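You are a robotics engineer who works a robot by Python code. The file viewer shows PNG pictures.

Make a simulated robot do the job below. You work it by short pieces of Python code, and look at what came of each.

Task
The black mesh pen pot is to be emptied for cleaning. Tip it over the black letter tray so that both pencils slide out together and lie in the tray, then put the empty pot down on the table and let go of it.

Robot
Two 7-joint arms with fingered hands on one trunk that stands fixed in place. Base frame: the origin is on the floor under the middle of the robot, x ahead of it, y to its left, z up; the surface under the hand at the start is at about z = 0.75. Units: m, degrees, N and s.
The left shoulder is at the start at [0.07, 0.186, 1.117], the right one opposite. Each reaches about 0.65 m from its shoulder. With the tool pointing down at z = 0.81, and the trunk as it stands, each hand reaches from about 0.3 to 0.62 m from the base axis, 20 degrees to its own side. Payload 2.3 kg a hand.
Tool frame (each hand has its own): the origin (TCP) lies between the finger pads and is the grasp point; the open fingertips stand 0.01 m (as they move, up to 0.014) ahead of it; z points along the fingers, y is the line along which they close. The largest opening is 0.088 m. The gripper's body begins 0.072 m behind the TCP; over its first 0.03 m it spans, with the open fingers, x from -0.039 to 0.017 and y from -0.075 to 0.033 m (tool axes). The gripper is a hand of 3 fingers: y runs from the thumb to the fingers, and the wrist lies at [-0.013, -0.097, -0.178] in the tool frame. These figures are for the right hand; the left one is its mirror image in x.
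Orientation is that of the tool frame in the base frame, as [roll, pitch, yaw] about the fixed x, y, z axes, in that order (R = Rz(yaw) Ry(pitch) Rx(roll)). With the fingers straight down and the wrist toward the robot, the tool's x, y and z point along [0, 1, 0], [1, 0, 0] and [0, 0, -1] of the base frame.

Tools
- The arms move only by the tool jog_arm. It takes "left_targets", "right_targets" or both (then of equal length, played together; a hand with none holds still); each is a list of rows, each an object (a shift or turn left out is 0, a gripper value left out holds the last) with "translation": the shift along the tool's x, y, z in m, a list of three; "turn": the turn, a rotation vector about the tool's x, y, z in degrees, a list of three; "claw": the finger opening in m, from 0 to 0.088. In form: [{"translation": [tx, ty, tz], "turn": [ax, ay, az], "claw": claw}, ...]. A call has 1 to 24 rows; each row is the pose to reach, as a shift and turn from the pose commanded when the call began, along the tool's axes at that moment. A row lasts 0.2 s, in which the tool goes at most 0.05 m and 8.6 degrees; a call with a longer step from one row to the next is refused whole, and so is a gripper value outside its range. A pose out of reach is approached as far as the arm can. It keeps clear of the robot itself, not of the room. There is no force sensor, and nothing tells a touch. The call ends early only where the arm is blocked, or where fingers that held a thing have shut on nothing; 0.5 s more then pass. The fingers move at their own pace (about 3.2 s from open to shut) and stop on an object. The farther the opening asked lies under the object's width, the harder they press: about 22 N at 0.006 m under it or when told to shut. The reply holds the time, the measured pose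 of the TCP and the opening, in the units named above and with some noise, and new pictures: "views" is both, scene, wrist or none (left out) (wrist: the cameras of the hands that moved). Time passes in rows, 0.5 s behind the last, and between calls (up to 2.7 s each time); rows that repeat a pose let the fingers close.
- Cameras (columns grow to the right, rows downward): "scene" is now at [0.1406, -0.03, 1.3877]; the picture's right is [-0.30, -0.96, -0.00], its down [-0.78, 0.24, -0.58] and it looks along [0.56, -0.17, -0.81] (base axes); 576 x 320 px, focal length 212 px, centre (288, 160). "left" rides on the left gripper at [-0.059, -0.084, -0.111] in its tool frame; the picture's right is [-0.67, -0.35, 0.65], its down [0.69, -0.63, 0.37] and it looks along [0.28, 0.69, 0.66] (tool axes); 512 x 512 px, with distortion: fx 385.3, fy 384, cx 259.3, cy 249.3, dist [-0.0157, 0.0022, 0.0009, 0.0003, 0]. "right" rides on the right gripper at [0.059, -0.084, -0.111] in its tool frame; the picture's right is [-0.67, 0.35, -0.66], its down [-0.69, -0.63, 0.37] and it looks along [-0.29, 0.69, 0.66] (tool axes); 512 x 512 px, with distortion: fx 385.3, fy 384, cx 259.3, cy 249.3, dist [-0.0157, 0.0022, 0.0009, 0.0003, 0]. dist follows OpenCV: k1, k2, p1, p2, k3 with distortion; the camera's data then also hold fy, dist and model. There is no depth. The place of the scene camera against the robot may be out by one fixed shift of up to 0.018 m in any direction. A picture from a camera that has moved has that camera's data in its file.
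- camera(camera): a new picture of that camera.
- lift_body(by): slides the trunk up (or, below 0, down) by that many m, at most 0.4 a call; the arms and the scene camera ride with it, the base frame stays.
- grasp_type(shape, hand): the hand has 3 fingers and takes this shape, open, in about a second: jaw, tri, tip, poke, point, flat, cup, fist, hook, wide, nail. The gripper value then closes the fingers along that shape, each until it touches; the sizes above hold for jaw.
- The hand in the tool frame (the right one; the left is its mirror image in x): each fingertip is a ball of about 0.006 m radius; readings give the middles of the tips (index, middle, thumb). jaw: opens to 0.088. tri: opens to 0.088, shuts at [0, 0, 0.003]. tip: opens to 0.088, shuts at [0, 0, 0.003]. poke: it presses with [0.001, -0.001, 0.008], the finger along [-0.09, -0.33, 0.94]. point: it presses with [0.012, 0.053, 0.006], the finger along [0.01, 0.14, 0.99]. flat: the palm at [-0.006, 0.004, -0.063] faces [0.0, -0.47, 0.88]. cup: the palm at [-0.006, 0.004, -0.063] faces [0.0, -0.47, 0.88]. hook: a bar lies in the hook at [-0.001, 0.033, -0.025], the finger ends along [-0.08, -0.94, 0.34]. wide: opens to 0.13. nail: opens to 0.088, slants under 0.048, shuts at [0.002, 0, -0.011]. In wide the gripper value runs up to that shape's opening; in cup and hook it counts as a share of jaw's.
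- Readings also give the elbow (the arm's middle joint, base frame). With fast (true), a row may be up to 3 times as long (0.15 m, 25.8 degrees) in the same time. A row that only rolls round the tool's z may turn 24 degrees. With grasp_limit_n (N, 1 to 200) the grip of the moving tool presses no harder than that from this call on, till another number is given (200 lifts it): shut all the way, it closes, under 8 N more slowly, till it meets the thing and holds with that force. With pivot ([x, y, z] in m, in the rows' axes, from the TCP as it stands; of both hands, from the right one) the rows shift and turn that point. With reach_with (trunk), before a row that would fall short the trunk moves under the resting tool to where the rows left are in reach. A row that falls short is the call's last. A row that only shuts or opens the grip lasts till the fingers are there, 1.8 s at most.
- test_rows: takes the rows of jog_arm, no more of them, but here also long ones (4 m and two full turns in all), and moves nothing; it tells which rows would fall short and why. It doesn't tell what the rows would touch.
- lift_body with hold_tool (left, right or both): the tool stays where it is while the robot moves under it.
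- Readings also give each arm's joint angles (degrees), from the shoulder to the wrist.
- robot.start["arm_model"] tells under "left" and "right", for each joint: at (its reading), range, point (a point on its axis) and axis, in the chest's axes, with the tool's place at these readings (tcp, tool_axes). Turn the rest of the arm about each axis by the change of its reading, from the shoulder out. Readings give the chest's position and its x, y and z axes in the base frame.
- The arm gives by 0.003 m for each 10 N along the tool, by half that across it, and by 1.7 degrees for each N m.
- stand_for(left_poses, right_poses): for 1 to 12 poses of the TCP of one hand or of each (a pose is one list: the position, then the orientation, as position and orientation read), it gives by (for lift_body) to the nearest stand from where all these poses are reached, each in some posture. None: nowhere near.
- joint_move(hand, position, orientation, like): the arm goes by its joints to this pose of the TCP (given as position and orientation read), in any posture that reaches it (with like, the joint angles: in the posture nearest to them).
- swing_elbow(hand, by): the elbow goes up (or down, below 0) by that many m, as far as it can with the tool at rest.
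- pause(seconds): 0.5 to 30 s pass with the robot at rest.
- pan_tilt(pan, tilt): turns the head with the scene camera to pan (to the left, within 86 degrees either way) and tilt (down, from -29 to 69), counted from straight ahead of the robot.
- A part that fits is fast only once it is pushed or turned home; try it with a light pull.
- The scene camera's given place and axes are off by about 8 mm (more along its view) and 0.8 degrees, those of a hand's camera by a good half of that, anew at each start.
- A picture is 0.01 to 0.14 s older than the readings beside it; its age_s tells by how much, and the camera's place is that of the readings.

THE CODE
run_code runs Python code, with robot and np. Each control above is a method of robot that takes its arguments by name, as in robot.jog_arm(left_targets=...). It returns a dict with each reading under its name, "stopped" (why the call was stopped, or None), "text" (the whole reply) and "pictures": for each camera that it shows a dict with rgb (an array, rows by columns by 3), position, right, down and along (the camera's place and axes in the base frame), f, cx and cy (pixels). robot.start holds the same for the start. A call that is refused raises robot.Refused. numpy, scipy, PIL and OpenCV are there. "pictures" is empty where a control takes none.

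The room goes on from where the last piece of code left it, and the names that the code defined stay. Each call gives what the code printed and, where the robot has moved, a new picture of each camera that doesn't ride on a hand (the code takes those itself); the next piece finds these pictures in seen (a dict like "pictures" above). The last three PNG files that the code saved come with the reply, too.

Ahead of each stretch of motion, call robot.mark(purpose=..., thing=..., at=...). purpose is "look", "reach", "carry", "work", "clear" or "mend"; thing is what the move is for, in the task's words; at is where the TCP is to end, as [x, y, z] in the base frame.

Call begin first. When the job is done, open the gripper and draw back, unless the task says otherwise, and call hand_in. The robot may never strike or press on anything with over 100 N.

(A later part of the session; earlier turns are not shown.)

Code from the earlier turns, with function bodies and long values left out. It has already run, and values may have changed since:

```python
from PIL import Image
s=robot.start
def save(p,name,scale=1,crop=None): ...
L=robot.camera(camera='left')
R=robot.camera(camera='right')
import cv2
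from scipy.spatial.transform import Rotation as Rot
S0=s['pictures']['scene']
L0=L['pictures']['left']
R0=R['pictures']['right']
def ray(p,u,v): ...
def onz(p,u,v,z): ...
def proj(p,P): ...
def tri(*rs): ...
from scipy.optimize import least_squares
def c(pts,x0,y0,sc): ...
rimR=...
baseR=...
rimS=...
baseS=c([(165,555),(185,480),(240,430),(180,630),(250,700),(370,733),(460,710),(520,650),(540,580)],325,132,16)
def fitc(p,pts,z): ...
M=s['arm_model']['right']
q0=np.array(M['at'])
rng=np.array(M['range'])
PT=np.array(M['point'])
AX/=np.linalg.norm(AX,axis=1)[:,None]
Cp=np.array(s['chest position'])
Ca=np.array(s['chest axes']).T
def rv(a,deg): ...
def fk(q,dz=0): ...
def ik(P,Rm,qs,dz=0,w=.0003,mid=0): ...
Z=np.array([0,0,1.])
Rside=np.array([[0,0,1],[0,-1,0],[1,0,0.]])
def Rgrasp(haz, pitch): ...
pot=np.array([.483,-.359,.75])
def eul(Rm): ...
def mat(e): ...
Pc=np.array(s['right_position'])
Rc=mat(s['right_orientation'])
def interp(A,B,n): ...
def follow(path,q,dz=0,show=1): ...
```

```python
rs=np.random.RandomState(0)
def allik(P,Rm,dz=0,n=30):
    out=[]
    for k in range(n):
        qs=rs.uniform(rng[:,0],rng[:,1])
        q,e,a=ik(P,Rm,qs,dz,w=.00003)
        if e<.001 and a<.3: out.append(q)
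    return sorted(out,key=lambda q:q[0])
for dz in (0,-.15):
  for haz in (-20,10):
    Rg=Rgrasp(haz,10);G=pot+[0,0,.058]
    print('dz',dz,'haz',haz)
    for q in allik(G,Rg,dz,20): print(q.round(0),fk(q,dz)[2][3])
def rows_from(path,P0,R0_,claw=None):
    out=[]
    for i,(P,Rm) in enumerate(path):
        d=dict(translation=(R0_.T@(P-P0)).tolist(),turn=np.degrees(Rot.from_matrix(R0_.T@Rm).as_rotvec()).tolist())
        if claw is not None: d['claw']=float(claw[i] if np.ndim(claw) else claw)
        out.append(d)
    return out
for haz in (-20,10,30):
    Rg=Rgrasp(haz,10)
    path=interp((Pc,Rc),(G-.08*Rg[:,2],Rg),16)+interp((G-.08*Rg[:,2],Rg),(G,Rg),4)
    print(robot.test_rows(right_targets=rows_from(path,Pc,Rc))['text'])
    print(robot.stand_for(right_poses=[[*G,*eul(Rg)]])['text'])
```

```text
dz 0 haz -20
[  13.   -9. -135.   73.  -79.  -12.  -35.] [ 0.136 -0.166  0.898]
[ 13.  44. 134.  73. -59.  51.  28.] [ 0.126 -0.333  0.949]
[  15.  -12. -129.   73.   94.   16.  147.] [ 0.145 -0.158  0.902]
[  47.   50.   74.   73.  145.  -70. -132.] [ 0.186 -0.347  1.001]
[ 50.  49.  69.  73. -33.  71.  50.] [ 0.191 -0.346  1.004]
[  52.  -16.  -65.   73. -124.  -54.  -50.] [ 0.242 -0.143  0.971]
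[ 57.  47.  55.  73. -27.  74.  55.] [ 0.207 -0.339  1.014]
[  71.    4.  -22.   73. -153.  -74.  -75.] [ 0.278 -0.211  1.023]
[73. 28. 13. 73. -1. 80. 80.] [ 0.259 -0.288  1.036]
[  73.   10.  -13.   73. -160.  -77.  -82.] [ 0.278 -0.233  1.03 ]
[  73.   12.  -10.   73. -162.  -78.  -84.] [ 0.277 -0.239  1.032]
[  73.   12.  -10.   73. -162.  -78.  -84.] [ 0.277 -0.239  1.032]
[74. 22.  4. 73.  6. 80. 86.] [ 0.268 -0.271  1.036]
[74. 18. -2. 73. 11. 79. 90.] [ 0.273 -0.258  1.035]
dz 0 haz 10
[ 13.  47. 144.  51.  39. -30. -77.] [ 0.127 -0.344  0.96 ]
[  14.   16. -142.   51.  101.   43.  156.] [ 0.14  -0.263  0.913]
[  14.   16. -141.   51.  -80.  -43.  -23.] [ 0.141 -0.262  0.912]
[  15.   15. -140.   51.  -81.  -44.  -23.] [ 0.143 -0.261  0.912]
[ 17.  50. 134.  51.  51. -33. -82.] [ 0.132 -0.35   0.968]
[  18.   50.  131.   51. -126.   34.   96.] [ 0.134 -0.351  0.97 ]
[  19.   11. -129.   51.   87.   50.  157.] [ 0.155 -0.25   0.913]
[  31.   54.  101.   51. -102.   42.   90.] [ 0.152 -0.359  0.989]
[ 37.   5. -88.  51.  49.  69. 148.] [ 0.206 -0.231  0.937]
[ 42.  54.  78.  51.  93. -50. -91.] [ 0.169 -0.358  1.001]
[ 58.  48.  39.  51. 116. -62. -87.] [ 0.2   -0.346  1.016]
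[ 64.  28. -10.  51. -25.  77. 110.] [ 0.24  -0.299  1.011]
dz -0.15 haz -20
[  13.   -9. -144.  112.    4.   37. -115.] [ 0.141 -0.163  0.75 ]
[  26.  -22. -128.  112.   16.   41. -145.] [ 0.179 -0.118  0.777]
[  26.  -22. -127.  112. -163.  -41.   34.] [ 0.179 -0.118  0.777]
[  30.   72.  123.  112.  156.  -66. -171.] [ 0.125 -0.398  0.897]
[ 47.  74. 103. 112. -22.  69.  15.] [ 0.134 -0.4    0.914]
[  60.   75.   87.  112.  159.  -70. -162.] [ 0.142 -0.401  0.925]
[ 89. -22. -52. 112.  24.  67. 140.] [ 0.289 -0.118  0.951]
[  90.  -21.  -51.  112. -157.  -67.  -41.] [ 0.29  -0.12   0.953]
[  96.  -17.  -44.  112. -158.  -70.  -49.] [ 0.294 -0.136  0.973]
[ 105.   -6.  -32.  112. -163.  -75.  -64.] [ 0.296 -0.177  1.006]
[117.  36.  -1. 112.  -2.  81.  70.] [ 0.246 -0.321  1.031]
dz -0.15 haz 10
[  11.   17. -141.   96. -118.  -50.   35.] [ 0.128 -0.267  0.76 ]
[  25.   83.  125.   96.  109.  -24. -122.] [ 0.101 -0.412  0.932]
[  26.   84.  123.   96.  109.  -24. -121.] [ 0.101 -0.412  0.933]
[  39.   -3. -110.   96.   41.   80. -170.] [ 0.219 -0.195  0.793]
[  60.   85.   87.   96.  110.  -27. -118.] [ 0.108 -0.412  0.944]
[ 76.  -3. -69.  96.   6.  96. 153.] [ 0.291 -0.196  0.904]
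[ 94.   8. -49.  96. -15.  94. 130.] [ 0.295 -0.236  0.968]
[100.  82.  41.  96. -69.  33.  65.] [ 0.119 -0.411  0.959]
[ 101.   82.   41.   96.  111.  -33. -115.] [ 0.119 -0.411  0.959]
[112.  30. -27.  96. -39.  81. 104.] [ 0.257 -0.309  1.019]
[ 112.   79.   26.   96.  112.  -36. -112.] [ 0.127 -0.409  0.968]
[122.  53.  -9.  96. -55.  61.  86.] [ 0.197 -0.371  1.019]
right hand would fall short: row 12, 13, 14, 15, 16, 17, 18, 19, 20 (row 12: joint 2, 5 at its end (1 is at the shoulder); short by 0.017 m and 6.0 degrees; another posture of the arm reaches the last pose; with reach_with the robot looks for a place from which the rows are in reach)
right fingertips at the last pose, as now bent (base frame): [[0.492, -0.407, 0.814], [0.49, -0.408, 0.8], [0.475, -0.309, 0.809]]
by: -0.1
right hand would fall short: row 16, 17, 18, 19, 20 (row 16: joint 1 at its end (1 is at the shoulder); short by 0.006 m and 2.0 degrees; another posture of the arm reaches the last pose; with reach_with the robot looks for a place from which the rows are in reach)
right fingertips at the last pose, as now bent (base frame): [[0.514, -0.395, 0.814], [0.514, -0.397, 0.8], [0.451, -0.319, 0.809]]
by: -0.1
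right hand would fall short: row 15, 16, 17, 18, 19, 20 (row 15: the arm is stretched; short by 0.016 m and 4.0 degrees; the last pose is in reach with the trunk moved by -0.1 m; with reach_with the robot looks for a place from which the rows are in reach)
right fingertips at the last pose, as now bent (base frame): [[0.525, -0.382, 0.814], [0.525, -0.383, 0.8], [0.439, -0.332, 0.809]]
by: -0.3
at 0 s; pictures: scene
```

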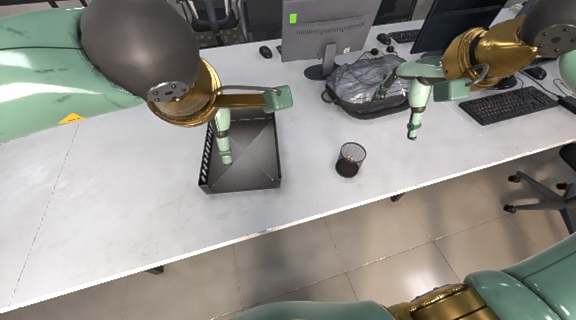

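```python
def ik3(P,Rm,qs,dz,j3=None,w=.0001):
    def f(q):
        p,r,_=fk(q,dz)
        return np.r_[(p-P)*10,cv2.Rodrigues(r@Rm.T)[0].ravel()*2,(q-qs)*w,0 if j3 is None else (q[2]-j3)*.002]
    r=least_squares(f,np.clip(qs,rng[:,0]+1.1,rng[:,1]-1.1),bounds=(rng[:,0]+1,rng[:,1]-1),max_nfev=100)
    return r.x,np.linalg.norm(r.fun[:3])/10,np.degrees(np.linalg.norm(r.fun[3:6])/2)
dz=-.10;PITCH=12;HG=.056;HP=.093;RP=.042
TN=np.array([.491,.007,0]);TU=np.array([.982,-.191,0]);TV=np.array([.191,.982,0])
def uv(P): return np.array([(P-TN)@TU,(P-TN)@TV,P[2]])
CAM=np.array([.062,-.092,-.119])
def fdir(phi): return np.array([np.cos(np.radians(phi)),np.sin(np.radians(phi)),0])
def pourpose(lip,th,phi,delta):
    f=fdir(phi);T=rv(np.cross(Z,f),th)
    return lip-T@(Z*(HP-HG)+f*RP),T@Rgrasp(phi-delta,PITCH)
G=pot+[0,0,HG]
for haz in (15,25):
  Rg=Rgrasp(haz,PITCH);PRE=G-.10*Rg[:,2]+[0,0,.04]
  for j3 in (20,50,75):
    print('haz',haz,'j3',j3)
    q,e,a=ik3(PRE,Rg,np.array([90,70,50,80,-70,35,65.]),dz,j3);print('pre',q.round(0),round(e,4))
    path=interp((PRE,Rg),(G,Rg),2)+interp((G,Rg),(G+[0,0,.11],Rg),2)
    lipA=np.array([.643,-.035,0])
    path+=interp(path[-1],pourpose(lipA-.07*fdir(108)+[0,0,.92],30,108,62),3)
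    for th,back,z in ((50,.04,.885),(70,.02,.855),(90,.005,.83),(110,0,.82),(130,0,.825),(135,.08,.86)):
        path.append(pourpose(lipA-back*fdir(108)+[0,0,z],th,108,62))
    for P,Rm in path:
        q,e,a=ik3(P,Rm,q,dz);pts=fk(q,dz)[2]
        print(q.round(0),round(e,4),'tcp',P,'elb',pts[3],'wr',pts[5],'cam',uv(P+Rm@CAM))
```

```text
.134 -0.403  0.976] wr [ 0.288 -0.411  0.83 ] cam [-0.073 -0.392  0.891]
[ 69.  85.  79.  92. -88.  22.  78.] 0.0 tcp [ 0.483 -0.359  0.861] elb [ 0.108 -0.412  0.998] wr [ 0.288 -0.411  0.885] cam [-0.073 -0.392  0.946]
[ 75.  91.  86.  99. -81.  10.  71.] 0.0 tcp [ 0.483 -0.359  0.916] elb [ 0.088 -0.416  1.011] wr [ 0.288 -0.411  0.941] cam [-0.073 -0.392  1.001]
[ 64.  71. 107.  85. -76.  -3.  51.] 0.0 tcp [ 0.549 -0.291  0.914] elb [ 0.158 -0.396  0.982] wr [ 0.366 -0.37   0.948] cam [-0.018 -0.321  1.   ]
[ 68.  46. 118.  58. -69. -21.  20.] 0.0 tcp [ 0.615 -0.222  0.911] elb [ 0.236 -0.336  0.962] wr [ 0.448 -0.325  0.961] cam [ 0.038 -0.249  0.999]
[ 83.  15. 106.  12. -42. -31. -17.] 0.0203 tcp [ 0.682 -0.154  0.909] elb [ 0.296 -0.225  0.996] wr [ 0.504 -0.26   0.977] cam [ 0.095 -0.176  1.001]
[ 84.  10.  98.  12. -49. -25. -21.] 0.0046 tcp [ 0.672 -0.126  0.893] elb [ 0.298 -0.203  0.998] wr [ 0.51  -0.218  0.98 ] cam [ 0.066 -0.123  0.976]
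[  83.   16.   95.   39. -119.  -20.   35.] 0.0 tcp [ 0.664 -0.101  0.882] elb [ 0.295 -0.226  0.992] wr [ 0.498 -0.164  0.979] cam [ 0.041 -0.078  0.945]
[  80.   12.   96.   49. -158.  -32.   54.] 0.0 tcp [ 0.656 -0.075  0.872] elb [ 0.296 -0.213  0.982] wr [ 0.479 -0.107  0.966] cam [ 0.019 -0.039  0.908]
[  90.    4.   67.   50. -163.  -40.   69.] 0.0 tcp [ 0.649 -0.054  0.872] elb [ 0.3   -0.181  1.009] wr [ 0.463 -0.057  0.952] cam [ 0.005 -0.014  0.877]
[  92.   -6.   54.   45. -163.  -47.   64.] 0.0 tcp [ 0.643 -0.036  0.881] elb [ 0.296 -0.142  1.011] wr [ 0.45  -0.016  0.937] cam [-0.002 -0.001  0.853]
[  99.    3.   46.   50. -163.  -40.   66.] 0.0 tcp [ 0.667 -0.108  0.916] elb [ 0.299 -0.182  1.039] wr [ 0.471 -0.083  0.965] cam [ 0.036 -0.069  0.881]
haz 25 j3 20
pre [ 117.   85.   20.   64. -135.   51.  132.] 0.0
[  99.   76.   27.   68. -114.   50.  117.] 0.0 tcp [ 0.454 -0.398  0.836] elb [ 0.139 -0.406  1.008] wr [ 0.271 -0.483  0.861] cam [-0.086 -0.459  0.922]
[  85.   67.   38.   67. -101.   49.  107.] 0.0 tcp [ 0.483 -0.359  0.806] elb [ 0.17  -0.392  0.99 ] wr [ 0.3   -0.444  0.83 ] cam [-0.066 -0.415  0.891]
[ 103.   78.   37.   79. -115.   35.  112.] 0.0 tcp [ 0.483 -0.359  0.861] elb [ 0.135 -0.407  1.013] wr [ 0.3   -0.444  0.885] cam [-0.066 -0.415  0.946]
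[ 121.   86.   37.   86. -144.   21.  136.] 0.0 tcp [ 0.483 -0.359  0.916] elb [ 0.104 -0.414  1.017] wr [ 0.3   -0.444  0.94 ] cam [-0.066 -0.415  1.001]
[ 103.   66.   53.   76. -132.   19.  122.] 0.0 tcp [ 0.549 -0.291  0.914] elb [ 0.179 -0.388  1.029] wr [ 0.377 -0.391  0.95 ] cam [-0.012 -0.336  1.001]
[  99.   41.   49.   52. -135.   23.  130.] 0.0 tcp [ 0.615 -0.222  0.911] elb [ 0.254 -0.323  1.032] wr [ 0.455 -0.335  0.963] cam [ 0.042 -0.256  1.001]
[  90.   13.   31.   12. -136.   32.  149.] 0.0203 tcp [ 0.682 -0.154  0.909] elb [ 0.296 -0.225  0.996] wr [ 0.504 -0.26   0.976] cam [ 0.095 -0.176  1.001]
[  91.    6.   22.   12. -138.   25.  141.] 0.0046 tcp [ 0.672 -0.126  0.893] elb [ 0.298 -0.203  0.998] wr [ 0.51  -0.218  0.98 ] cam [ 0.066 -0.123  0.976]
[ 100.    8.   35.   39. -154.   -0.  126.] 0.0 tcp [ 0.664 -0.101  0.882] elb [ 0.298 -0.205  1.038] wr [ 0.498 -0.165  0.979] cam [ 0.041 -0.078  0.945]
[ 102.    2.   34.   49. -152.  -19.  110.] 0.0 tcp [ 0.656 -0.075  0.872] elb [ 0.298 -0.182  1.048] wr [ 0.479 -0.107  0.966] cam [ 0.019 -0.039  0.908]
[ 100.   -3.   40.   50. -152.  -35.   89.] 0.0 tcp [ 0.649 -0.054  0.872] elb [ 0.297 -0.158  1.038] wr [ 0.463 -0.057  0.952] cam [ 0.005 -0.014  0.877]
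[  96.  -11.   39.   45. -153.  -45.   73.] 0.0 tcp [ 0.643 -0.036  0.881] elb [ 0.293 -0.13   1.024] wr [ 0.45  -0.016  0.937] cam [-0.002 -0.001  0.853]
[ 104.   -3.   29.   50. -156.  -37.   79.] 0.0 tcp [ 0.667 -0.108  0.916] elb [ 0.296 -0.163  1.054] wr [ 0.471 -0.083  0.965] cam [ 0.036 -0.069  0.881]
haz 25 j3 50
pre [  91.   88.   50.   64. -141.   49.  135.] 0.0
[  84.   80.   50.   68. -124.   45.  120.] 0.0 tcp [ 0.454 -0.398  0.836] elb [ 0.126 -0.409  0.996] wr [ 0.271 -0.483  0.861] cam [-0.086 -0.459  0.922]
[  74.   71.   55.   67. -111.   43.  109.] 0.0 tcp [ 0.483 -0.359  0.806] elb [ 0.157 -0.396  0.98 ] wr [ 0.3   -0.444  0.83 ] cam [-0.066 -0.415  0.891]
[  87.   80.   57.   79. -124.   31.  116.] 0.0 tcp [ 0.483 -0.359  0.861] elb [ 0.126 -0.409  1.002] wr [ 0.3   -0.444  0.885] cam [-0.066 -0.415  0.946]
[ 100.   87.   60.   86. -150.   20.  140.] 0.0 tcp [ 0.483 -0.359  0.916] elb [ 0.102 -0.414  1.011] wr [ 0.3   -0.444  0.94 ] cam [-0.066 -0.415  1.001]
[  95.   68.   65.   76. -146.   16.  132.] 0.0 tcp [ 0.549 -0.291  0.914] elb [ 0.175 -0.391  1.017] wr [ 0.377 -0.391  0.95 ] cam [-0.012 -0.336  1.001]
[  95.   43.   59.   52. -150.   21.  138.] 0.0 tcp [ 0.615 -0.222  0.911] elb [ 0.251 -0.328  1.023] wr [ 0.455 -0.335  0.963] cam [ 0.042 -0.256  1.001]
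[  89.   13.   41.   12. -147.   31.  150.] 0.0203 tcp [ 0.682 -0.154  0.909] elb [ 0.296 -0.225  0.996] wr [ 0.504 -0.26   0.976] cam [ 0.095 -0.176  1.001]
[  90.    7.   32.   12. -150.   24.  143.] 0.0046 tcp [ 0.672 -0.126  0.893] elb [ 0.298 -0.203  0.998] wr [ 0.51  -0.218  0.98 ] cam [ 0.066 -0.123  0.976]
[ 100.    8.   35.   39. -161.   -0.  132.] 0.0 tcp [ 0.664 -0.101  0.882] elb [ 0.298 -0.205  1.038] wr [ 0.498 -0.165  0.979] cam [ 0.041 -0.078  0.945]
[ 104.   -2.   24.   49. -155.  -17.  123.] 0.0 tcp [ 0.656 -0.075  0.872] elb [ 0.296 -0.17   1.054] wr [ 0.479 -0.107  0.966] cam [ 0.019 -0.039  0.908]
[ 103.   -8.   26.   50. -147.  -31.   99.] 0.0 tcp [ 0.649 -0.054  0.872] elb [ 0.294 -0.143  1.048] wr [ 0.463 -0.057  0.952] cam [ 0.005 -0.014  0.877]
[ 100.  -17.   23.   45. -143.  -41.   82.] 0.0 tcp [ 0.643 -0.036  0.881] elb [ 0.287 -0.113  1.034] wr [ 0.45  -0.016  0.937] cam [-0.002 -0.001  0.853]
[ 107.   -9.   14.   50. -150.  -34.   90.] 0.0 tcp [ 0.667 -0.108  0.916] elb [ 0.292 -0.144  1.061] wr [ 0.471 -0.083  0.965] cam [ 0.036 -0.069  0.881]
haz 25 j3 75
pre [  68.   88.   75.   64. -144.   48.  136.] 0.0
[  64.   81.   75.   68. -132.   42.  124.] 0.0 tcp [ 0.454 -0.398  0.836] elb [ 0.118 -0.409  0.988] wr [ 0.271 -0.483  0.861] cam [-0.086 -0.459  0.922]
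[  59.   73.   78.   67. -122.   38.  112.] 0.0 tcp [ 0.483 -0.359  0.806] elb [ 0.144 -0.398  0.967] wr [ 0.3   -0.444  0.83 ] cam [-0.066 -0.415  0.891]
[  68.   82.   80.   79. -131.   28.  120.] 0.0 tcp [ 0.483 -0.359  0.861] elb [ 0.12  -0.409  0.993] wr [ 0.3   -0.444  0.885] cam [-0.066 -0.415  0.946]
[  78.   88.   83.   86. -154.   20.  143.] 0.0 tcp [ 0.483 -0.359  0.916] elb [ 0.101 -0.414  1.008] wr [ 0.3   -0.444  0.94 ] cam [-0.066 -0.415  1.001]
[  87.   69.   77.   76. -162.   15.  144.] 0.0 tcp [ 0.549 -0.291  0.914] elb [ 0.172 -0.392  1.006] wr [ 0.377 -0.391  0.95 ] cam [-0.012 -0.336  1.001]
[  92.   44.   67.   52. -163.   20.  145.] 0.0 tcp [ 0.615 -0.222  0.911] elb [ 0.249 -0.331  1.015] wr [ 0.455 -0.335  0.963] cam [ 0.042 -0.256  1.001]
[  88.   14.   51.   12. -159.   30.  152.] 0.0203 tcp [ 0.682 -0.154  0.909] elb [ 0.296 -0.225  0.996] wr [ 0.504 -0.26   0.976] cam [ 0.095 -0.176  1.001]
[  90.    8.   40.   12. -160.   24.  145.] 0.0046 tcp [ 0.672 -0.126  0.893] elb [ 0.298 -0.203  0.998] wr [ 0.51  -0.218  0.98 ] cam [ 0.066 -0.123  0.976]
[ 100.    8.   35.   39. -163.   -0.  135.] 0.0 tcp [ 0.664 -0.101  0.882] elb [ 0.298 -0.205  1.038] wr [ 0.498 -0.165  0.979] cam [ 0.041 -0.078  0.945]
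[ 104.   -0.   28.   49. -153.  -18.  117.] 0.0 tcp [ 0.656 -0.075  0.872] elb [ 0.297 -0.175  1.052] wr [ 0.479 -0.107  0.966] cam [ 0.019 -0.039  0.908]
[ 104.  -10.   22.   50. -145.  -30.  102.] 0.0 tcp [ 0.649 -0.054  0.872] elb [ 0.292 -0.138  1.05 ] wr [ 0.463 -0.057  0.952] cam [ 0.005 -0.014  0.877]
[ 101.  -18.   19.   45. -141.  -40.   84.] 0.0 tcp [ 0.643 -0.036  0.881] elb [ 0.286 -0.109  1.035] wr [ 0.45  -0.016  0.937] cam [-0.002 -0.001  0.853]
[ 107.   -9.   15.   50. -150.  -34.   89.] 0.0 tcp [ 0.667 -0.108  0.916] elb [ 0.292 -0.144  1.061] wr [ 0.471 -0.083  0.965] cam [ 0.036 -0.069  0.881]
at 0 s; pictures: none, as the robot has not moved
```

```python
Hh=np.array([.013,.097,.178]);Hh/=np.linalg.norm(Hh)
Rb=Rgrasp(0,PITCH);hb=Rb@Hh;E0=-np.degrees(np.arcsin(hb[2]));A0=np.degrees(np.arctan2(hb[1],hb[0]));print(E0,A0)
AXT=Rb.T@Z   # pot axis in the tool frame
def Rhand(az,e,r):
    return rv(Z,az+A0)@rv([0,1,0],e-E0)@rv(Z,-A0)@rv(hb,-r)@Rb
def potinfo(P,Rm):
    a=Rm@AXT;n=-Z+a*a[2];n=n/max(np.linalg.norm(n),1e-6)
    return np.degrees(np.arccos(np.clip(a[2],-1,1))).round(0),np.degrees(np.arctan2(a[1],a[0])).round(0),P+a*(HP-HG)+n*RP,P-a*HG+n*RP
for dz,haz in ((0,10),(-.07,15)):
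  Rg=Rgrasp(haz,PITCH);PRE=G-.10*Rg[:,2]+[0,0,.04]
  for j3 in (10,40):
    print('dz',dz,'j3',j3)
    q,e,a=ik3(PRE,Rg,np.array([90,70,50,80,-70,35,65.]),dz,j3);print('pre',q.round(0),round(e,4))
    path=interp((PRE,Rg),(G,Rg),1)+interp((G,Rg),(G+[0,0,.09],Rg),1)
    for x,y,z,az,e,r in ((.54,-.25,.92,10,9,0),(.60,-.14,.925,6,11,25),(.625,-.09,.91,3,13,55),(.635,-.065,.885,1,15,85),(.638,-.05,.878,0,17,110),(.638,-.04,.882,-1,19,135),(.655,-.11,.915,0,17,140)):
        path.append((np.array([x,y,z]),Rhand(az,e,r)))
    for P,Rm in path:
        q,e,a=ik3(P,Rm,q,dz);pts=fk(q,dz)[2];pi=potinfo(P,Rm)
        print(q.round(0),round(e,4),'elb',pts[3],'wr',pts[5],np.linalg.norm(pts[5]-pts[1]).round(3),'cam',uv(P+Rm@CAM),pi[:2],uv(pi[2]))
sh=fk(q0)[2][1]
Rg=Rgrasp(30,10);Gx=pot+[0,0,.058]
for P,Rm in interp((Pc,Rc),(Gx-.08*Rg[:,2],Rg),16)[12:]: print(np.linalg.norm(P-Rm@np.array([.013,.097,.178])-sh))
for ps in ([(np.array([.638,-.04,.882]),Rhand(-1,19,135))],path):
    print(robot.stand_for(right_poses=[[*P,*eul(Rm)] for P,Rm in ps])['text'])
```

```text
6.8684368424038444 -0.14925224820514452
dz 0 j3 10
pre [ 87.  68.  10.  75. -73.  69.  94.] 0.0
[ 63.  45.  28.  53. -57.  64.  93.] 0.0 elb [ 0.21  -0.342  1.023] wr [ 0.285 -0.393  0.83 ] 0.414 cam [-0.075 -0.38   0.891] (np.float64(0.0), np.float64(20.0)) [ 0.062 -0.361  0.843]
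[ 95.  63.  20.  84. -63.  54.  78.] 0.0 elb [ 0.182 -0.387  1.106] wr [ 0.285 -0.393  0.92 ] 0.357 cam [-0.075 -0.38   0.981] (np.float64(0.0), np.float64(20.0)) [ 0.062 -0.361  0.933]
[101.  45.  25.  94. -33.  55.  58.] 0.0 elb [ 0.239 -0.342  1.128] wr [ 0.343 -0.284  0.952] 0.334 cam [-0.037 -0.261  1.01 ] (np.float64(2.0), np.float64(10.0)) [ 0.138 -0.228  0.955]
[98. 15. 28. 80. -2. 59. 27.] 0.0 elb [ 0.294 -0.237  1.13 ] wr [ 0.402 -0.16   0.964] 0.367 cam [-0.008 -0.107  1.001] (np.float64(25.0), np.float64(88.0)) [ 0.126 -0.071  0.941]
[93. -0. 26. 61. 10. 55. -3.] 0.0 elb [ 0.299 -0.176  1.107] wr [ 0.428 -0.1    0.956] 0.402 cam [-0.001 -0.031  0.956] (np.float64(54.0), np.float64(92.0)) [ 0.138 -0.017  0.897]
[ 83.  -9.  22.  42.  15.  47. -34.] 0.0 elb [ 0.29  -0.141  1.07 ] wr [ 0.439 -0.068  0.938] 0.427 cam [-0.002 -0.004  0.898] (np.float64(83.0), np.float64(96.0)) [ 0.143 -0.003  0.848]
[ 79. -15.  17.  29.  20.  39. -60.] 0.0 elb [ 0.281 -0.122  1.052] wr [ 0.444 -0.049  0.937] 0.437 cam [-0.006 -0.004  0.87 ] (np.float64(107.0), np.float64(103.0)) [ 0.146 -0.007  0.827]
[ 78. -16.  22.  26.  21.  33. -91.] 0.0 elb [ 0.278 -0.116  1.051] wr [ 0.446 -0.036  0.948] 0.439 cam [-0.008 -0.019  0.862] (np.float64(129.0), np.float64(115.0)) [ 0.152 -0.016  0.826]
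[ 91.  -3.  20.  46.   4.  36. -78.] 0.0 elb [ 0.298 -0.165  1.099] wr [ 0.461 -0.109  0.974] 0.423 cam [ 0.023 -0.093  0.888] (np.float64(134.0), np.float64(118.0)) [ 0.185 -0.085  0.859]
dz 0 j3 40
pre [ 71.  78.  40.  75. -86.  58.  91.] 0.0
[ 55.  52.  51.  53. -71.  56.  89.] 0.0 elb [ 0.19  -0.355  1.016] wr [ 0.285 -0.393  0.83 ] 0.414 cam [-0.075 -0.38   0.891] (np.float64(0.0), np.float64(20.0)) [ 0.062 -0.361  0.843]
[ 74.  73.  55.  84. -73.  41.  72.] 0.0 elb [ 0.147 -0.4    1.082] wr [ 0.285 -0.393  0.92 ] 0.357 cam [-0.075 -0.38   0.981] (np.float64(0.0), np.float64(20.0)) [ 0.062 -0.361  0.933]
[ 86.  57.  52.  94. -36.  45.  40.] 0.0 elb [ 0.208 -0.369  1.093] wr [ 0.343 -0.284  0.952] 0.334 cam [-0.037 -0.261  1.01 ] (np.float64(2.0), np.float64(10.0)) [ 0.138 -0.228  0.955]
[ 87.  28.  54.  80. -11.  57.   6.] 0.0 elb [ 0.28  -0.277  1.092] wr [ 0.402 -0.16   0.964] 0.367 cam [-0.008 -0.107  1.001] (np.float64(25.0), np.float64(88.0)) [ 0.126 -0.071  0.941]
[ 82.  12.  56.  61.  -6.  56. -25.] 0.0 elb [ 0.294 -0.216  1.073] wr [ 0.428 -0.1    0.956] 0.402 cam [-0.001 -0.031  0.956] (np.float64(54.0), np.float64(92.0)) [ 0.138 -0.017  0.897]
[ 77.  -1.  49.  42.  -3.  49. -49.] 0.0 elb [ 0.29  -0.165  1.053] wr [ 0.439 -0.068  0.938] 0.427 cam [-0.002 -0.004  0.898] (np.float64(83.0), np.float64(96.0)) [ 0.143 -0.003  0.848]
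[ 74.  -8.  48.  29.  -1.  40. -73.] 0.0 elb [ 0.281 -0.138  1.041] wr [ 0.444 -0.049  0.937] 0.437 cam [-0.006 -0.004  0.87 ] (np.float64(107.0), np.float64(103.0)) [ 0.146 -0.007  0.827]
[  75.  -12.   43.   26.    7.   35. -100.] 0.0 elb [ 0.279 -0.124  1.045] wr [ 0.446 -0.036  0.948] 0.439 cam [-0.008 -0.019  0.862] (np.float64(129.0), np.float64(115.0)) [ 0.152 -0.016  0.826]
[ 87.   3.  38.  46.  -4.  36. -91.] 0.0 elb [ 0.298 -0.184  1.088] wr [ 0.461 -0.109  0.974] 0.423 cam [ 0.023 -0.093  0.888] (np.float64(134.0), np.float64(118.0)) [ 0.185 -0.085  0.859]
dz -0.07 j3 10
pre [ 132.  104.   20.   82. -144.   28.  123.] 0.0004
[ 169.  125.   -4.   86. -163.    8.  120.] 0.0225 elb [ 0.067 -0.373  0.914] wr [ 0.265 -0.398  0.841] 0.354 cam [-0.073 -0.392  0.891] (np.float64(0.0), np.float64(130.0)) [ 0.062 -0.361  0.843]
[ 169.  109.   -1.   94. -163.    2.  135.] 0.0031 elb [ 0.078 -0.402  0.969] wr [ 0.285 -0.41   0.921] 0.335 cam [-0.073 -0.392  0.981] (np.float64(0.0), np.float64(130.0)) [ 0.062 -0.361  0.933]
[ 169.  118.    4.  118. -163.  -24.  129.] 0.0754 elb [ 0.072 -0.389  0.94 ] wr [ 0.275 -0.327  0.951] 0.267 cam [-0.037 -0.261  1.01 ] (np.float64(2.0), np.float64(10.0)) [ 0.138 -0.228  0.955]
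[ 169.  146.    3.  124. -163.  -22.   79.] 0.166 elb [ 0.057 -0.315  0.858] wr [ 0.258 -0.269  0.908] 0.248 cam [-0.008 -0.107  1.001] (np.float64(25.0), np.float64(88.0)) [ 0.126 -0.071  0.941]
[ 169.  146.   -1.  124. -163.  -17.   48.] 0.2047 elb [ 0.056 -0.314  0.857] wr [ 0.257 -0.258  0.899] 0.249 cam [-0.001 -0.031  0.956] (np.float64(54.0), np.float64(92.0)) [ 0.138 -0.017  0.897]
[ 169.  146.   -5.  122. -163.  -12.   17.] 0.2207 elb [ 0.056 -0.313  0.856] wr [ 0.256 -0.247  0.886] 0.253 cam [-0.002 -0.004  0.898] (np.float64(83.0), np.float64(96.0)) [ 0.143 -0.003  0.848]
[ 169.  146.   -8.  123. -163.  -11.   -9.] 0.2286 elb [ 0.056 -0.312  0.855] wr [ 0.253 -0.237  0.882] 0.252 cam [-0.006 -0.004  0.87 ] (np.float64(107.0), np.float64(103.0)) [ 0.146 -0.007  0.827]
[ 169.  146.  -10.  124. -163.  -12.  -34.] 0.2332 elb [ 0.056 -0.311  0.855] wr [ 0.249 -0.227  0.882] 0.247 cam [-0.008 -0.019  0.862] (np.float64(129.0), np.float64(115.0)) [ 0.152 -0.016  0.826]
[ 169.  146.   -4.  124. -163.  -12.  -38.] 0.2246 elb [ 0.056 -0.313  0.856] wr [ 0.254 -0.245  0.893] 0.247 cam [ 0.023 -0.093  0.888] (np.float64(134.0), np.float64(118.0)) [ 0.185 -0.085  0.859]
dz -0.07 j3 40
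pre [  98.   95.   40.   82. -119.   37.  109.] 0.0
[ 74.  67.  48.  73. -82.  47.  86.] 0.0 elb [ 0.166 -0.39   1.003] wr [ 0.288 -0.411  0.83 ] 0.381 cam [-0.073 -0.392  0.891] (np.float64(0.0), np.float64(130.0)) [ 0.062 -0.361  0.843]
[ 89.  85.  58.  93. -87.  23.  78.] 0.0 elb [ 0.109 -0.413  1.035] wr [ 0.288 -0.411  0.92 ] 0.338 cam [-0.073 -0.392  0.981] (np.float64(0.0), np.float64(130.0)) [ 0.062 -0.361  0.933]
[109.  60.  39. 105. -22.  42.  32.] 0.0 elb [ 0.195 -0.378  1.073] wr [ 0.343 -0.284  0.952] 0.305 cam [-0.037 -0.261  1.01 ] (np.float64(2.0), np.float64(10.0)) [ 0.138 -0.228  0.955]
[107.  26.  41.  90.   2.  56.   9.] 0.0 elb [ 0.277 -0.275  1.093] wr [ 0.402 -0.16   0.964] 0.343 cam [-0.008 -0.107  1.001] (np.float64(25.0), np.float64(88.0)) [ 0.126 -0.071  0.941]
[102.  10.  41.  74.  11.  56. -20.] 0.0 elb [ 0.296 -0.212  1.079] wr [ 0.428 -0.1    0.956] 0.379 cam [-0.001 -0.031  0.956] (np.float64(54.0), np.float64(92.0)) [ 0.138 -0.017  0.897]
[ 97.   1.  39.  61.  12.  52. -48.] 0.0 elb [ 0.299 -0.175  1.056] wr [ 0.439 -0.068  0.938] 0.403 cam [-0.002 -0.004  0.898] (np.float64(83.0), np.float64(96.0)) [ 0.143 -0.003  0.848]
[ 96.  -6.  33.  54.  18.  46. -69.] 0.0 elb [ 0.297 -0.149  1.053] wr [ 0.444 -0.049  0.937] 0.413 cam [-0.006 -0.004  0.87 ] (np.float64(107.0), np.float64(103.0)) [ 0.146 -0.007  0.827]
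[ 99. -12.  25.  51.  26.  39. -91.] 0.0 elb [ 0.292 -0.129  1.061] wr [ 0.446 -0.036  0.948] 0.417 cam [-0.008 -0.019  0.862] (np.float64(129.0), np.float64(115.0)) [ 0.152 -0.016  0.826]
[106.  -1.  23.  59.   9.  35. -84.] 0.0 elb [ 0.296 -0.175  1.09 ] wr [ 0.461 -0.109  0.974] 0.405 cam [ 0.023 -0.093  0.888] (np.float64(134.0), np.float64(118.0)) [ 0.185 -0.085  0.859]
0.414535179200416
0.4362568589659518
0.4586331036666131
0.48148597089895534
by: -0.1
by: -0.1
at 0 s; pictures: scene
```

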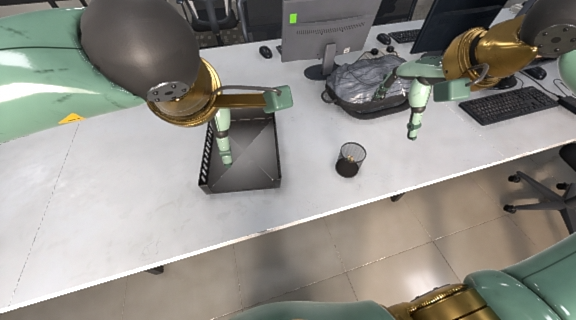

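```python
dz=-.06;HAZ=8
Rg=Rgrasp(HAZ,PITCH);PRE=G-.085*Rg[:,2]+[0,0,.025]
qpre,e,a=ik3(PRE,Rg,np.array([70,75,50,80,-85,50,90.]),dz,55);print(PRE,qpre,e)
tips=np.array([[.442,-.308,.894],[.435,-.314,.894]])
hp=np.array([[0,.07,-.01],[0,-.07,-.01],[0,.05,0],[0,-.05,0],[0,-.06,-.05],[0,.06,-.05],CAM])
for t in np.linspace(0,1,11):
    p,r,pts=fk(q0+(qpre-q0)*t,dz);H=p+hp@r.T
    print(round(t,1),p,r[:,2],np.linalg.norm(H[:,None]-tips[None],axis=2).min().round(3))
q=qpre
for P,Rm in [(G,Rg),(G+[0,0,.03],Rg),(G+[.02,.03,.08],Rg)]+path[2:]:
    q,e,a=ik3(P,Rm,q,dz);print(q.round(0),round(e,4))
```

```text
[ 0.416 -0.409  0.849] [ 73.425  89.637  54.905  90.27  -87.692  42.141  80.94 ] 1.1667673812484874e-06
0.0 [ 0.347 -0.288  1.075] [ 0.002 -0.001 -1.   ] 0.187
0.1 [ 0.386 -0.271  1.052] [ 0.046  0.189 -0.981] 0.164
0.2 [ 0.419 -0.262  1.028] [ 0.099  0.363 -0.927] 0.146
0.3 [ 0.447 -0.26   1.004] [ 0.167  0.508 -0.845] 0.129
0.4 [ 0.469 -0.266  0.978] [ 0.252  0.615 -0.747] 0.102
0.5 [ 0.483 -0.28   0.952] [ 0.35   0.682 -0.643] 0.074
0.6 [ 0.489 -0.301  0.925] [ 0.454  0.709 -0.54 ] 0.045
0.7 [ 0.484 -0.326  0.899] [ 0.557  0.702 -0.445] 0.014
0.8 [ 0.47  -0.354  0.877] [ 0.65   0.67  -0.359] 0.018
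0.9 [ 0.447 -0.383  0.859] [ 0.727  0.627 -0.28 ] 0.05
1.0 [ 0.416 -0.409  0.849] [ 0.785  0.583 -0.208] 0.086
[ 64.  68.  61.  78. -71.  46.  72.] 0.0
[ 68.  74.  63.  86. -69.  41.  66.] 0.0
[ 79.  77.  65.  98. -51.  34.  45.] 0.0
[ 92.  65.  60. 104. -21.  40.  21.] 0.0
[95. 33. 58. 89. -2. 56. -5.] 0.0
[ 92.  17.  59.  73.   2.  57. -33.] 0.0
[ 90.   5.  52.  59.   4.  53. -56.] 0.0
[ 90.  -1.  47.  52.   9.  48. -79.] 0.0
[  93.   -7.   39.   49.   17.   42. -101.] 0.0
[100.   6.  37.  58.   6.  36. -96.] 0.0
at 0 s; pictures: none, as the robot has not moved
```

```python
PRE=G-.085*Rg[:,2]+[0,0,.04]
qpre,e,a=ik3(PRE,Rg,np.array([70,75,50,80,-85,50,90.]),dz,50);print(PRE,qpre,e)
obst=np.array([t+(np.array([.508,-.384,.755])-t)*k for t in tips for k in np.linspace(0,.4,8)]+[pot+[RP*np.cos(a),RP*np.sin(a),HP] for a in np.linspace(0,6.28,24)])
hp=np.array([[0,y,z] for y in (-.05,.05) for z in (0,-.03,-.06)]+[[-.01,-.02,-.08],[-.01,-.05,-.12],[-.013,-.097,-.178],CAM])
for t in np.linspace(0,1,11):
    p,r,pts=fk(q0+(qpre-q0)*t,0);H=p+hp@r.T
    print(round(t,1),p,np.linalg.norm(H[:,None]-obst[None],axis=2).min(1).round(3))
```

```text
[ 0.416 -0.409  0.864] [ 83.331  93.467  50.043  93.433 -89.56   37.028  80.283] 2.037407496640303e-06
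0.0 [ 0.347 -0.288  1.135] [0.279 0.305 0.332 0.245 0.275 0.305 0.339 0.387 0.458 0.412]
0.1 [ 0.384 -0.273  1.113] [0.243 0.269 0.296 0.223 0.252 0.281 0.305 0.35  0.418 0.383]
0.2 [ 0.416 -0.265  1.091] [0.212 0.237 0.262 0.205 0.23  0.257 0.271 0.312 0.376 0.352]
0.3 [ 0.442 -0.264  1.068] [0.185 0.206 0.229 0.187 0.208 0.232 0.237 0.274 0.335 0.321]
0.4 [ 0.463 -0.27   1.044] [0.158 0.176 0.196 0.169 0.186 0.206 0.203 0.237 0.295 0.288]
0.5 [ 0.477 -0.284  1.019] [0.131 0.146 0.164 0.151 0.164 0.181 0.17  0.203 0.259 0.256]
0.6 [ 0.482 -0.304  0.995] [0.104 0.117 0.134 0.133 0.144 0.16  0.142 0.173 0.231 0.226]
0.7 [ 0.479 -0.328  0.971] [0.078 0.091 0.111 0.12  0.131 0.145 0.122 0.155 0.215 0.202]
0.8 [ 0.466 -0.355  0.951] [0.057 0.076 0.101 0.108 0.119 0.133 0.119 0.153 0.214 0.189]
0.9 [ 0.445 -0.383  0.934] [0.056 0.083 0.111 0.093 0.108 0.128 0.134 0.168 0.229 0.192]
1.0 [ 0.416 -0.409  0.924] [0.079 0.108 0.138 0.098 0.119 0.143 0.151 0.192 0.256 0.211]
at 0 s; pictures: none, as the robot has not moved
```

```python
robot.mark(purpose='reach',thing='black mesh pen pot',at=G.tolist())
r=robot.joint_move(hand='right',position=(PRE+[0,0,.06]).tolist(),orientation=eul(Rg).tolist(),like=qpre.tolist())
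print(r['text'])
if not r['stopped']:
    R1=robot.camera(camera='right')['pictures']['right'];save(R1,'r1.png',1.5)
    r=robot.lift_body(by=-.06,hold_tool='left');print(r['text'])
    r=robot.grasp_type(shape='wide',hand='right');print(r['text'])
    R2=robot.camera(camera='right')['pictures']['right'];save(R2,'r2.png',2)
```

```text
clock: 2.8
left_position: [0.3798, -0.0079, 1.1369]
left_orientation: [-179.9, -0.2, 90.0]
left_gripper_width: 0.0876
left_shape: jaw
left_fingertips: [[-0.005, 0.0483, 0.0027], [0.0086, 0.0504, 0.0022], [0.0001, -0.0501, 0.0011]]
left_joint angles: [142.1, 11.6, 79.5, 92.4, 104.6, 82.1, -101.5]
left_elbow: [0.2156, 0.2096, 1.2942]
right_position: [0.4166, -0.4095, 0.9228]
right_orientation: [179.7, -78.2, 36.9]
right_gripper_width: 0.0878
right_shape: jaw
right_fingertips: [[0.0051, 0.0494, 0.0021], [-0.0097, 0.05, 0.002], [0.0004, -0.0495, 0.0014]]
right_joint angles: [90.3, 94.7, 44.0, 94.5, -89.8, 36.4, 79.2]
right_elbow: [0.0661, -0.4121, 1.1042]
trunk travel left (down, up): [-0.675, 0.165]
chest position: [0.0042, -0.0041, 1.1173]
chest axes: [[1.0, 0.0, -0.0033], [0.0, 1.0, 0.0031], [0.0033, -0.0031, 1.0]]
head pan, tilt: [-17.2, 54.1]
clock: 4.5
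left_position: [0.3797, -0.008, 1.1372]
left_orientation: [-179.9, -0.2, 90.0]
left_gripper_width: 0.0876
left_shape: jaw
left_fingertips: [[-0.005, 0.0483, 0.0027], [0.0086, 0.0504, 0.0022], [0.0001, -0.0501, 0.0011]]
left_joint angles: [145.9, 7.5, 82.8, 75.2, 109.2, 90.4, -113.4]
left_elbow: [0.2001, 0.1935, 1.2446]
right_position: [0.4175, -0.4108, 0.8634]
right_orientation: [-179.9, -78.0, 36.4]
right_gripper_width: 0.0878
right_shape: jaw
right_fingertips: [[0.0051, 0.0494, 0.0021], [-0.0097, 0.05, 0.002], [0.0004, -0.0495, 0.0014]]
right_joint angles: [84.3, 94.2, 49.4, 94.3, -89.3, 37.0, 79.3]
right_elbow: [0.07, -0.4165, 1.0462]
trunk travel left (down, up): [-0.615, 0.225]
chest position: [0.0042, -0.0033, 1.056]
chest axes: [[1.0, 0.0, -0.0031], [0.0, 1.0, 0.0031], [0.0031, -0.0031, 1.0]]
head pan, tilt: [-17.2, 54.1]
clock: 5.3
left_position: [0.38, -0.0082, 1.1369]
left_orientation: [-179.9, -0.2, 90.0]
left_gripper_width: 0.0876
left_shape: jaw
left_fingertips: [[-0.005, 0.0483, 0.0027], [0.0086, 0.0504, 0.0022], [0.0001, -0.0501, 0.0011]]
left_joint angles: [145.9, 7.5, 82.8, 75.2, 109.2, 90.4, -113.4]
left_elbow: [0.2001, 0.1935, 1.2446]
right_position: [0.4176, -0.4109, 0.8632]
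right_orientation: [-179.9, -78.0, 36.4]
right_gripper_width: 0.1279
right_shape: wide
right_fingertips: [[0.005, 0.0698, -0.0105], [-0.0095, 0.0691, -0.0093], [-0.0023, -0.0695, -0.0125]]
right_joint angles: [84.3, 94.2, 49.3, 94.3, -89.3, 37.0, 79.3]
right_elbow: [0.07, -0.4165, 1.0462]
trunk travel left (down, up): [-0.615, 0.225]
chest position: [0.0043, -0.0034, 1.056]
chest axes: [[1.0, 0.0, -0.0032], [0.0, 1.0, 0.0032], [0.0032, -0.0032, 1.0]]
head pan, tilt: [-17.2, 54.1]
at 5 s; pictures: scene, r1.png, r2.png
```

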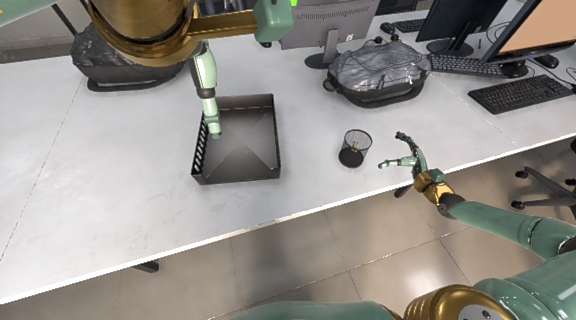

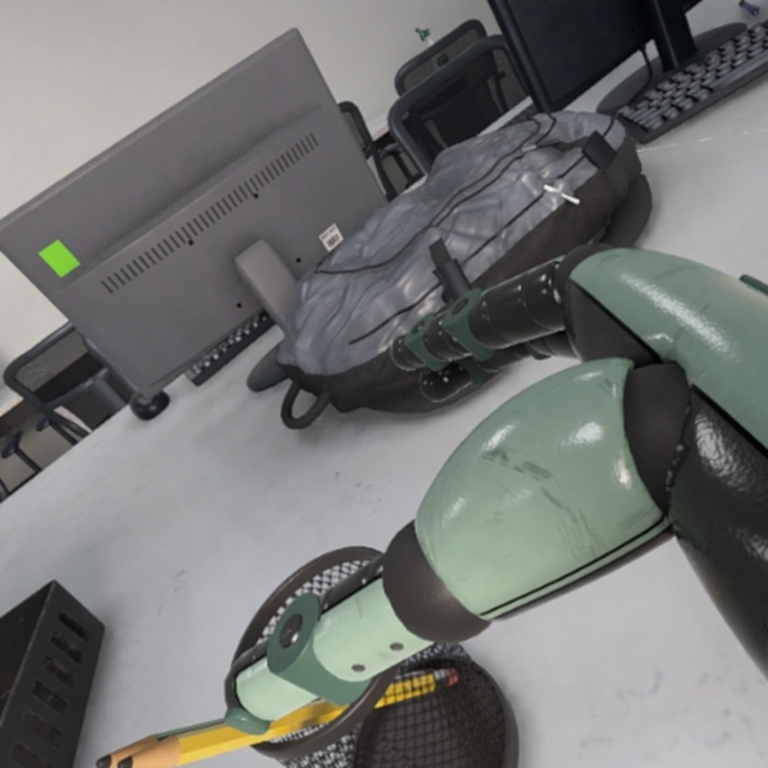

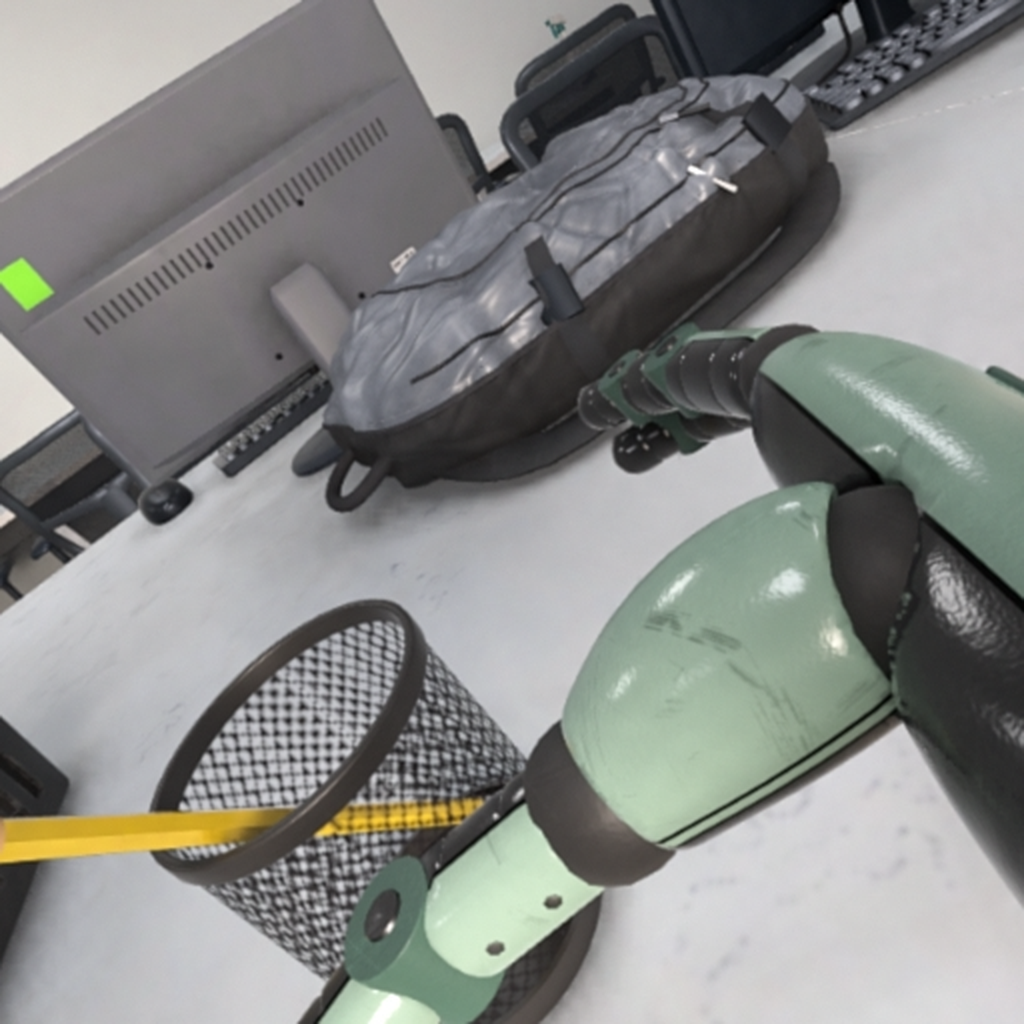

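```python
rimR2=c([(375,599),(405,610),(426,650),(418,700),(385,760),(330,825),(270,865),(205,885),(170,870),(149,812),(170,760),(215,700),(270,645),(325,612)],-.5,-.5,2)
rimR1=c([(350,546),(300,568),(260,610),(235,655),(290,761),(340,738),(378,705)],-.5,-.5,1.5)
for z in (.83,.835,.84,.845,.85): print(z,fitc(R0,rimR,z),fitc(R2,rimR2,z),fitc(R1,rimR1,z))
an=np.linspace(0,2*np.pi,720);circ=np.c_[np.cos(an),np.sin(an),0*an]
def resid(x):
    out=[]
    for p,pts in ((R0,rimR),(R2,rimR2),(R1,rimR1)):
        for u,v in pts:
            o,d=ray(p,u,v);out.append(np.linalg.norm(np.cross(x[:3]+circ*x[3]-o,d),axis=1).min()-.0025)
    return out
f=least_squares(resid,[.483,-.359,.84,.037]);print(f.x.round(4).tolist(),np.abs(f.fun).mean())
print('tip y',tri(ray(R1,120/1.5,764/1.5),ray(R0,94.5+360/8,284.5+380/8)))
print('tip g',tri(ray(R1,97/1.5,764/1.5),ray(R0,94.5+350/8,284.5+305/8)))
print('butt y',tri(ray(R1,457/1.5,676/1.5),ray(R0,94.5+530/8,284.5+528/8)))
print('tray fr top',tri(ray(R1,55/1.5,581/1.5),ray(R0,271/1.5,177/1.5),ray(L0,565/1.5,151/1.5)))
print('tray fr bottom',tri(ray(R1,104/1.5,627/1.5),ray(R0,655/4,550/4),ray(R2,69/2,782/2)))
S1=seen['scene']
save(S1,'scene.png',5,(180,80,460,220))
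im=cv2.resize(R2['rgb'],None,fx=2,fy=2)
for z in (f.x[2],.75):
    for u,v in proj(R2,np.array([f.x[0],f.x[1],z])+circ[::8]*(f.x[3]+.002)): cv2.circle(im,(int(2*u+1),int(2*v+1)),1,(255,0,0),-1)
Image.fromarray(im).save('r2.png')
```

```text
0.83 (array([ 0.488, -0.362,  0.044]), np.float64(0.00073)) (array([ 0.52 , -0.351,  0.055]), np.float64(0.00247)) (array([ 0.503, -0.355,  0.05 ]), np.float64(0.0005))
0.835 (array([ 0.486, -0.361,  0.043]), np.float64(0.00072)) (array([ 0.51 , -0.353,  0.052]), np.float64(0.00236)) (array([ 0.497, -0.356,  0.048]), np.float64(0.00049))
0.84 (array([ 0.483, -0.359,  0.043]), np.float64(0.00071)) (array([ 0.5  , -0.356,  0.05 ]), np.float64(0.00226)) (array([ 0.491, -0.358,  0.047]), np.float64(0.00047))
0.845 (array([ 0.48 , -0.358,  0.042]), np.float64(0.0007)) (array([ 0.49 , -0.358,  0.048]), np.float64(0.00215)) (array([ 0.485, -0.359,  0.045]), np.float64(0.00046))
0.85 (array([ 0.478, -0.356,  0.042]), np.float64(0.0007)) (array([ 0.48 , -0.36 ,  0.045]), np.float64(0.00204)) (array([ 0.479, -0.36 ,  0.044]), np.float64(0.00045))
[0.4785, -0.3576, 0.8494, 0.0396] 0.0011539186452344092
tip y (array([ 0.431, -0.313,  0.902]), [np.float64(0.0008426555867625218), np.float64(0.0008426555867624711)])
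tip g (array([ 0.437, -0.307,  0.903]), [np.float64(0.0007531208562426703), np.float64(0.0007531208562425753)])
butt y (array([ 0.5  , -0.388,  0.754]), [np.float64(0.0009147580857471862), np.float64(0.0009147580857471041)])
tray fr top (array([ 0.795, -0.179,  0.819]), [np.float64(0.003054019165973808), np.float64(0.0031830065533941694), np.float64(0.003731514705131288)])
tray fr bottom (array([ 0.803, -0.175,  0.756]), [np.float64(0.00103972651384601), np.float64(0.0014769389512071865), np.float64(0.00047791761441936067)])
at 5 s; pictures: scene.png, r2.png
```

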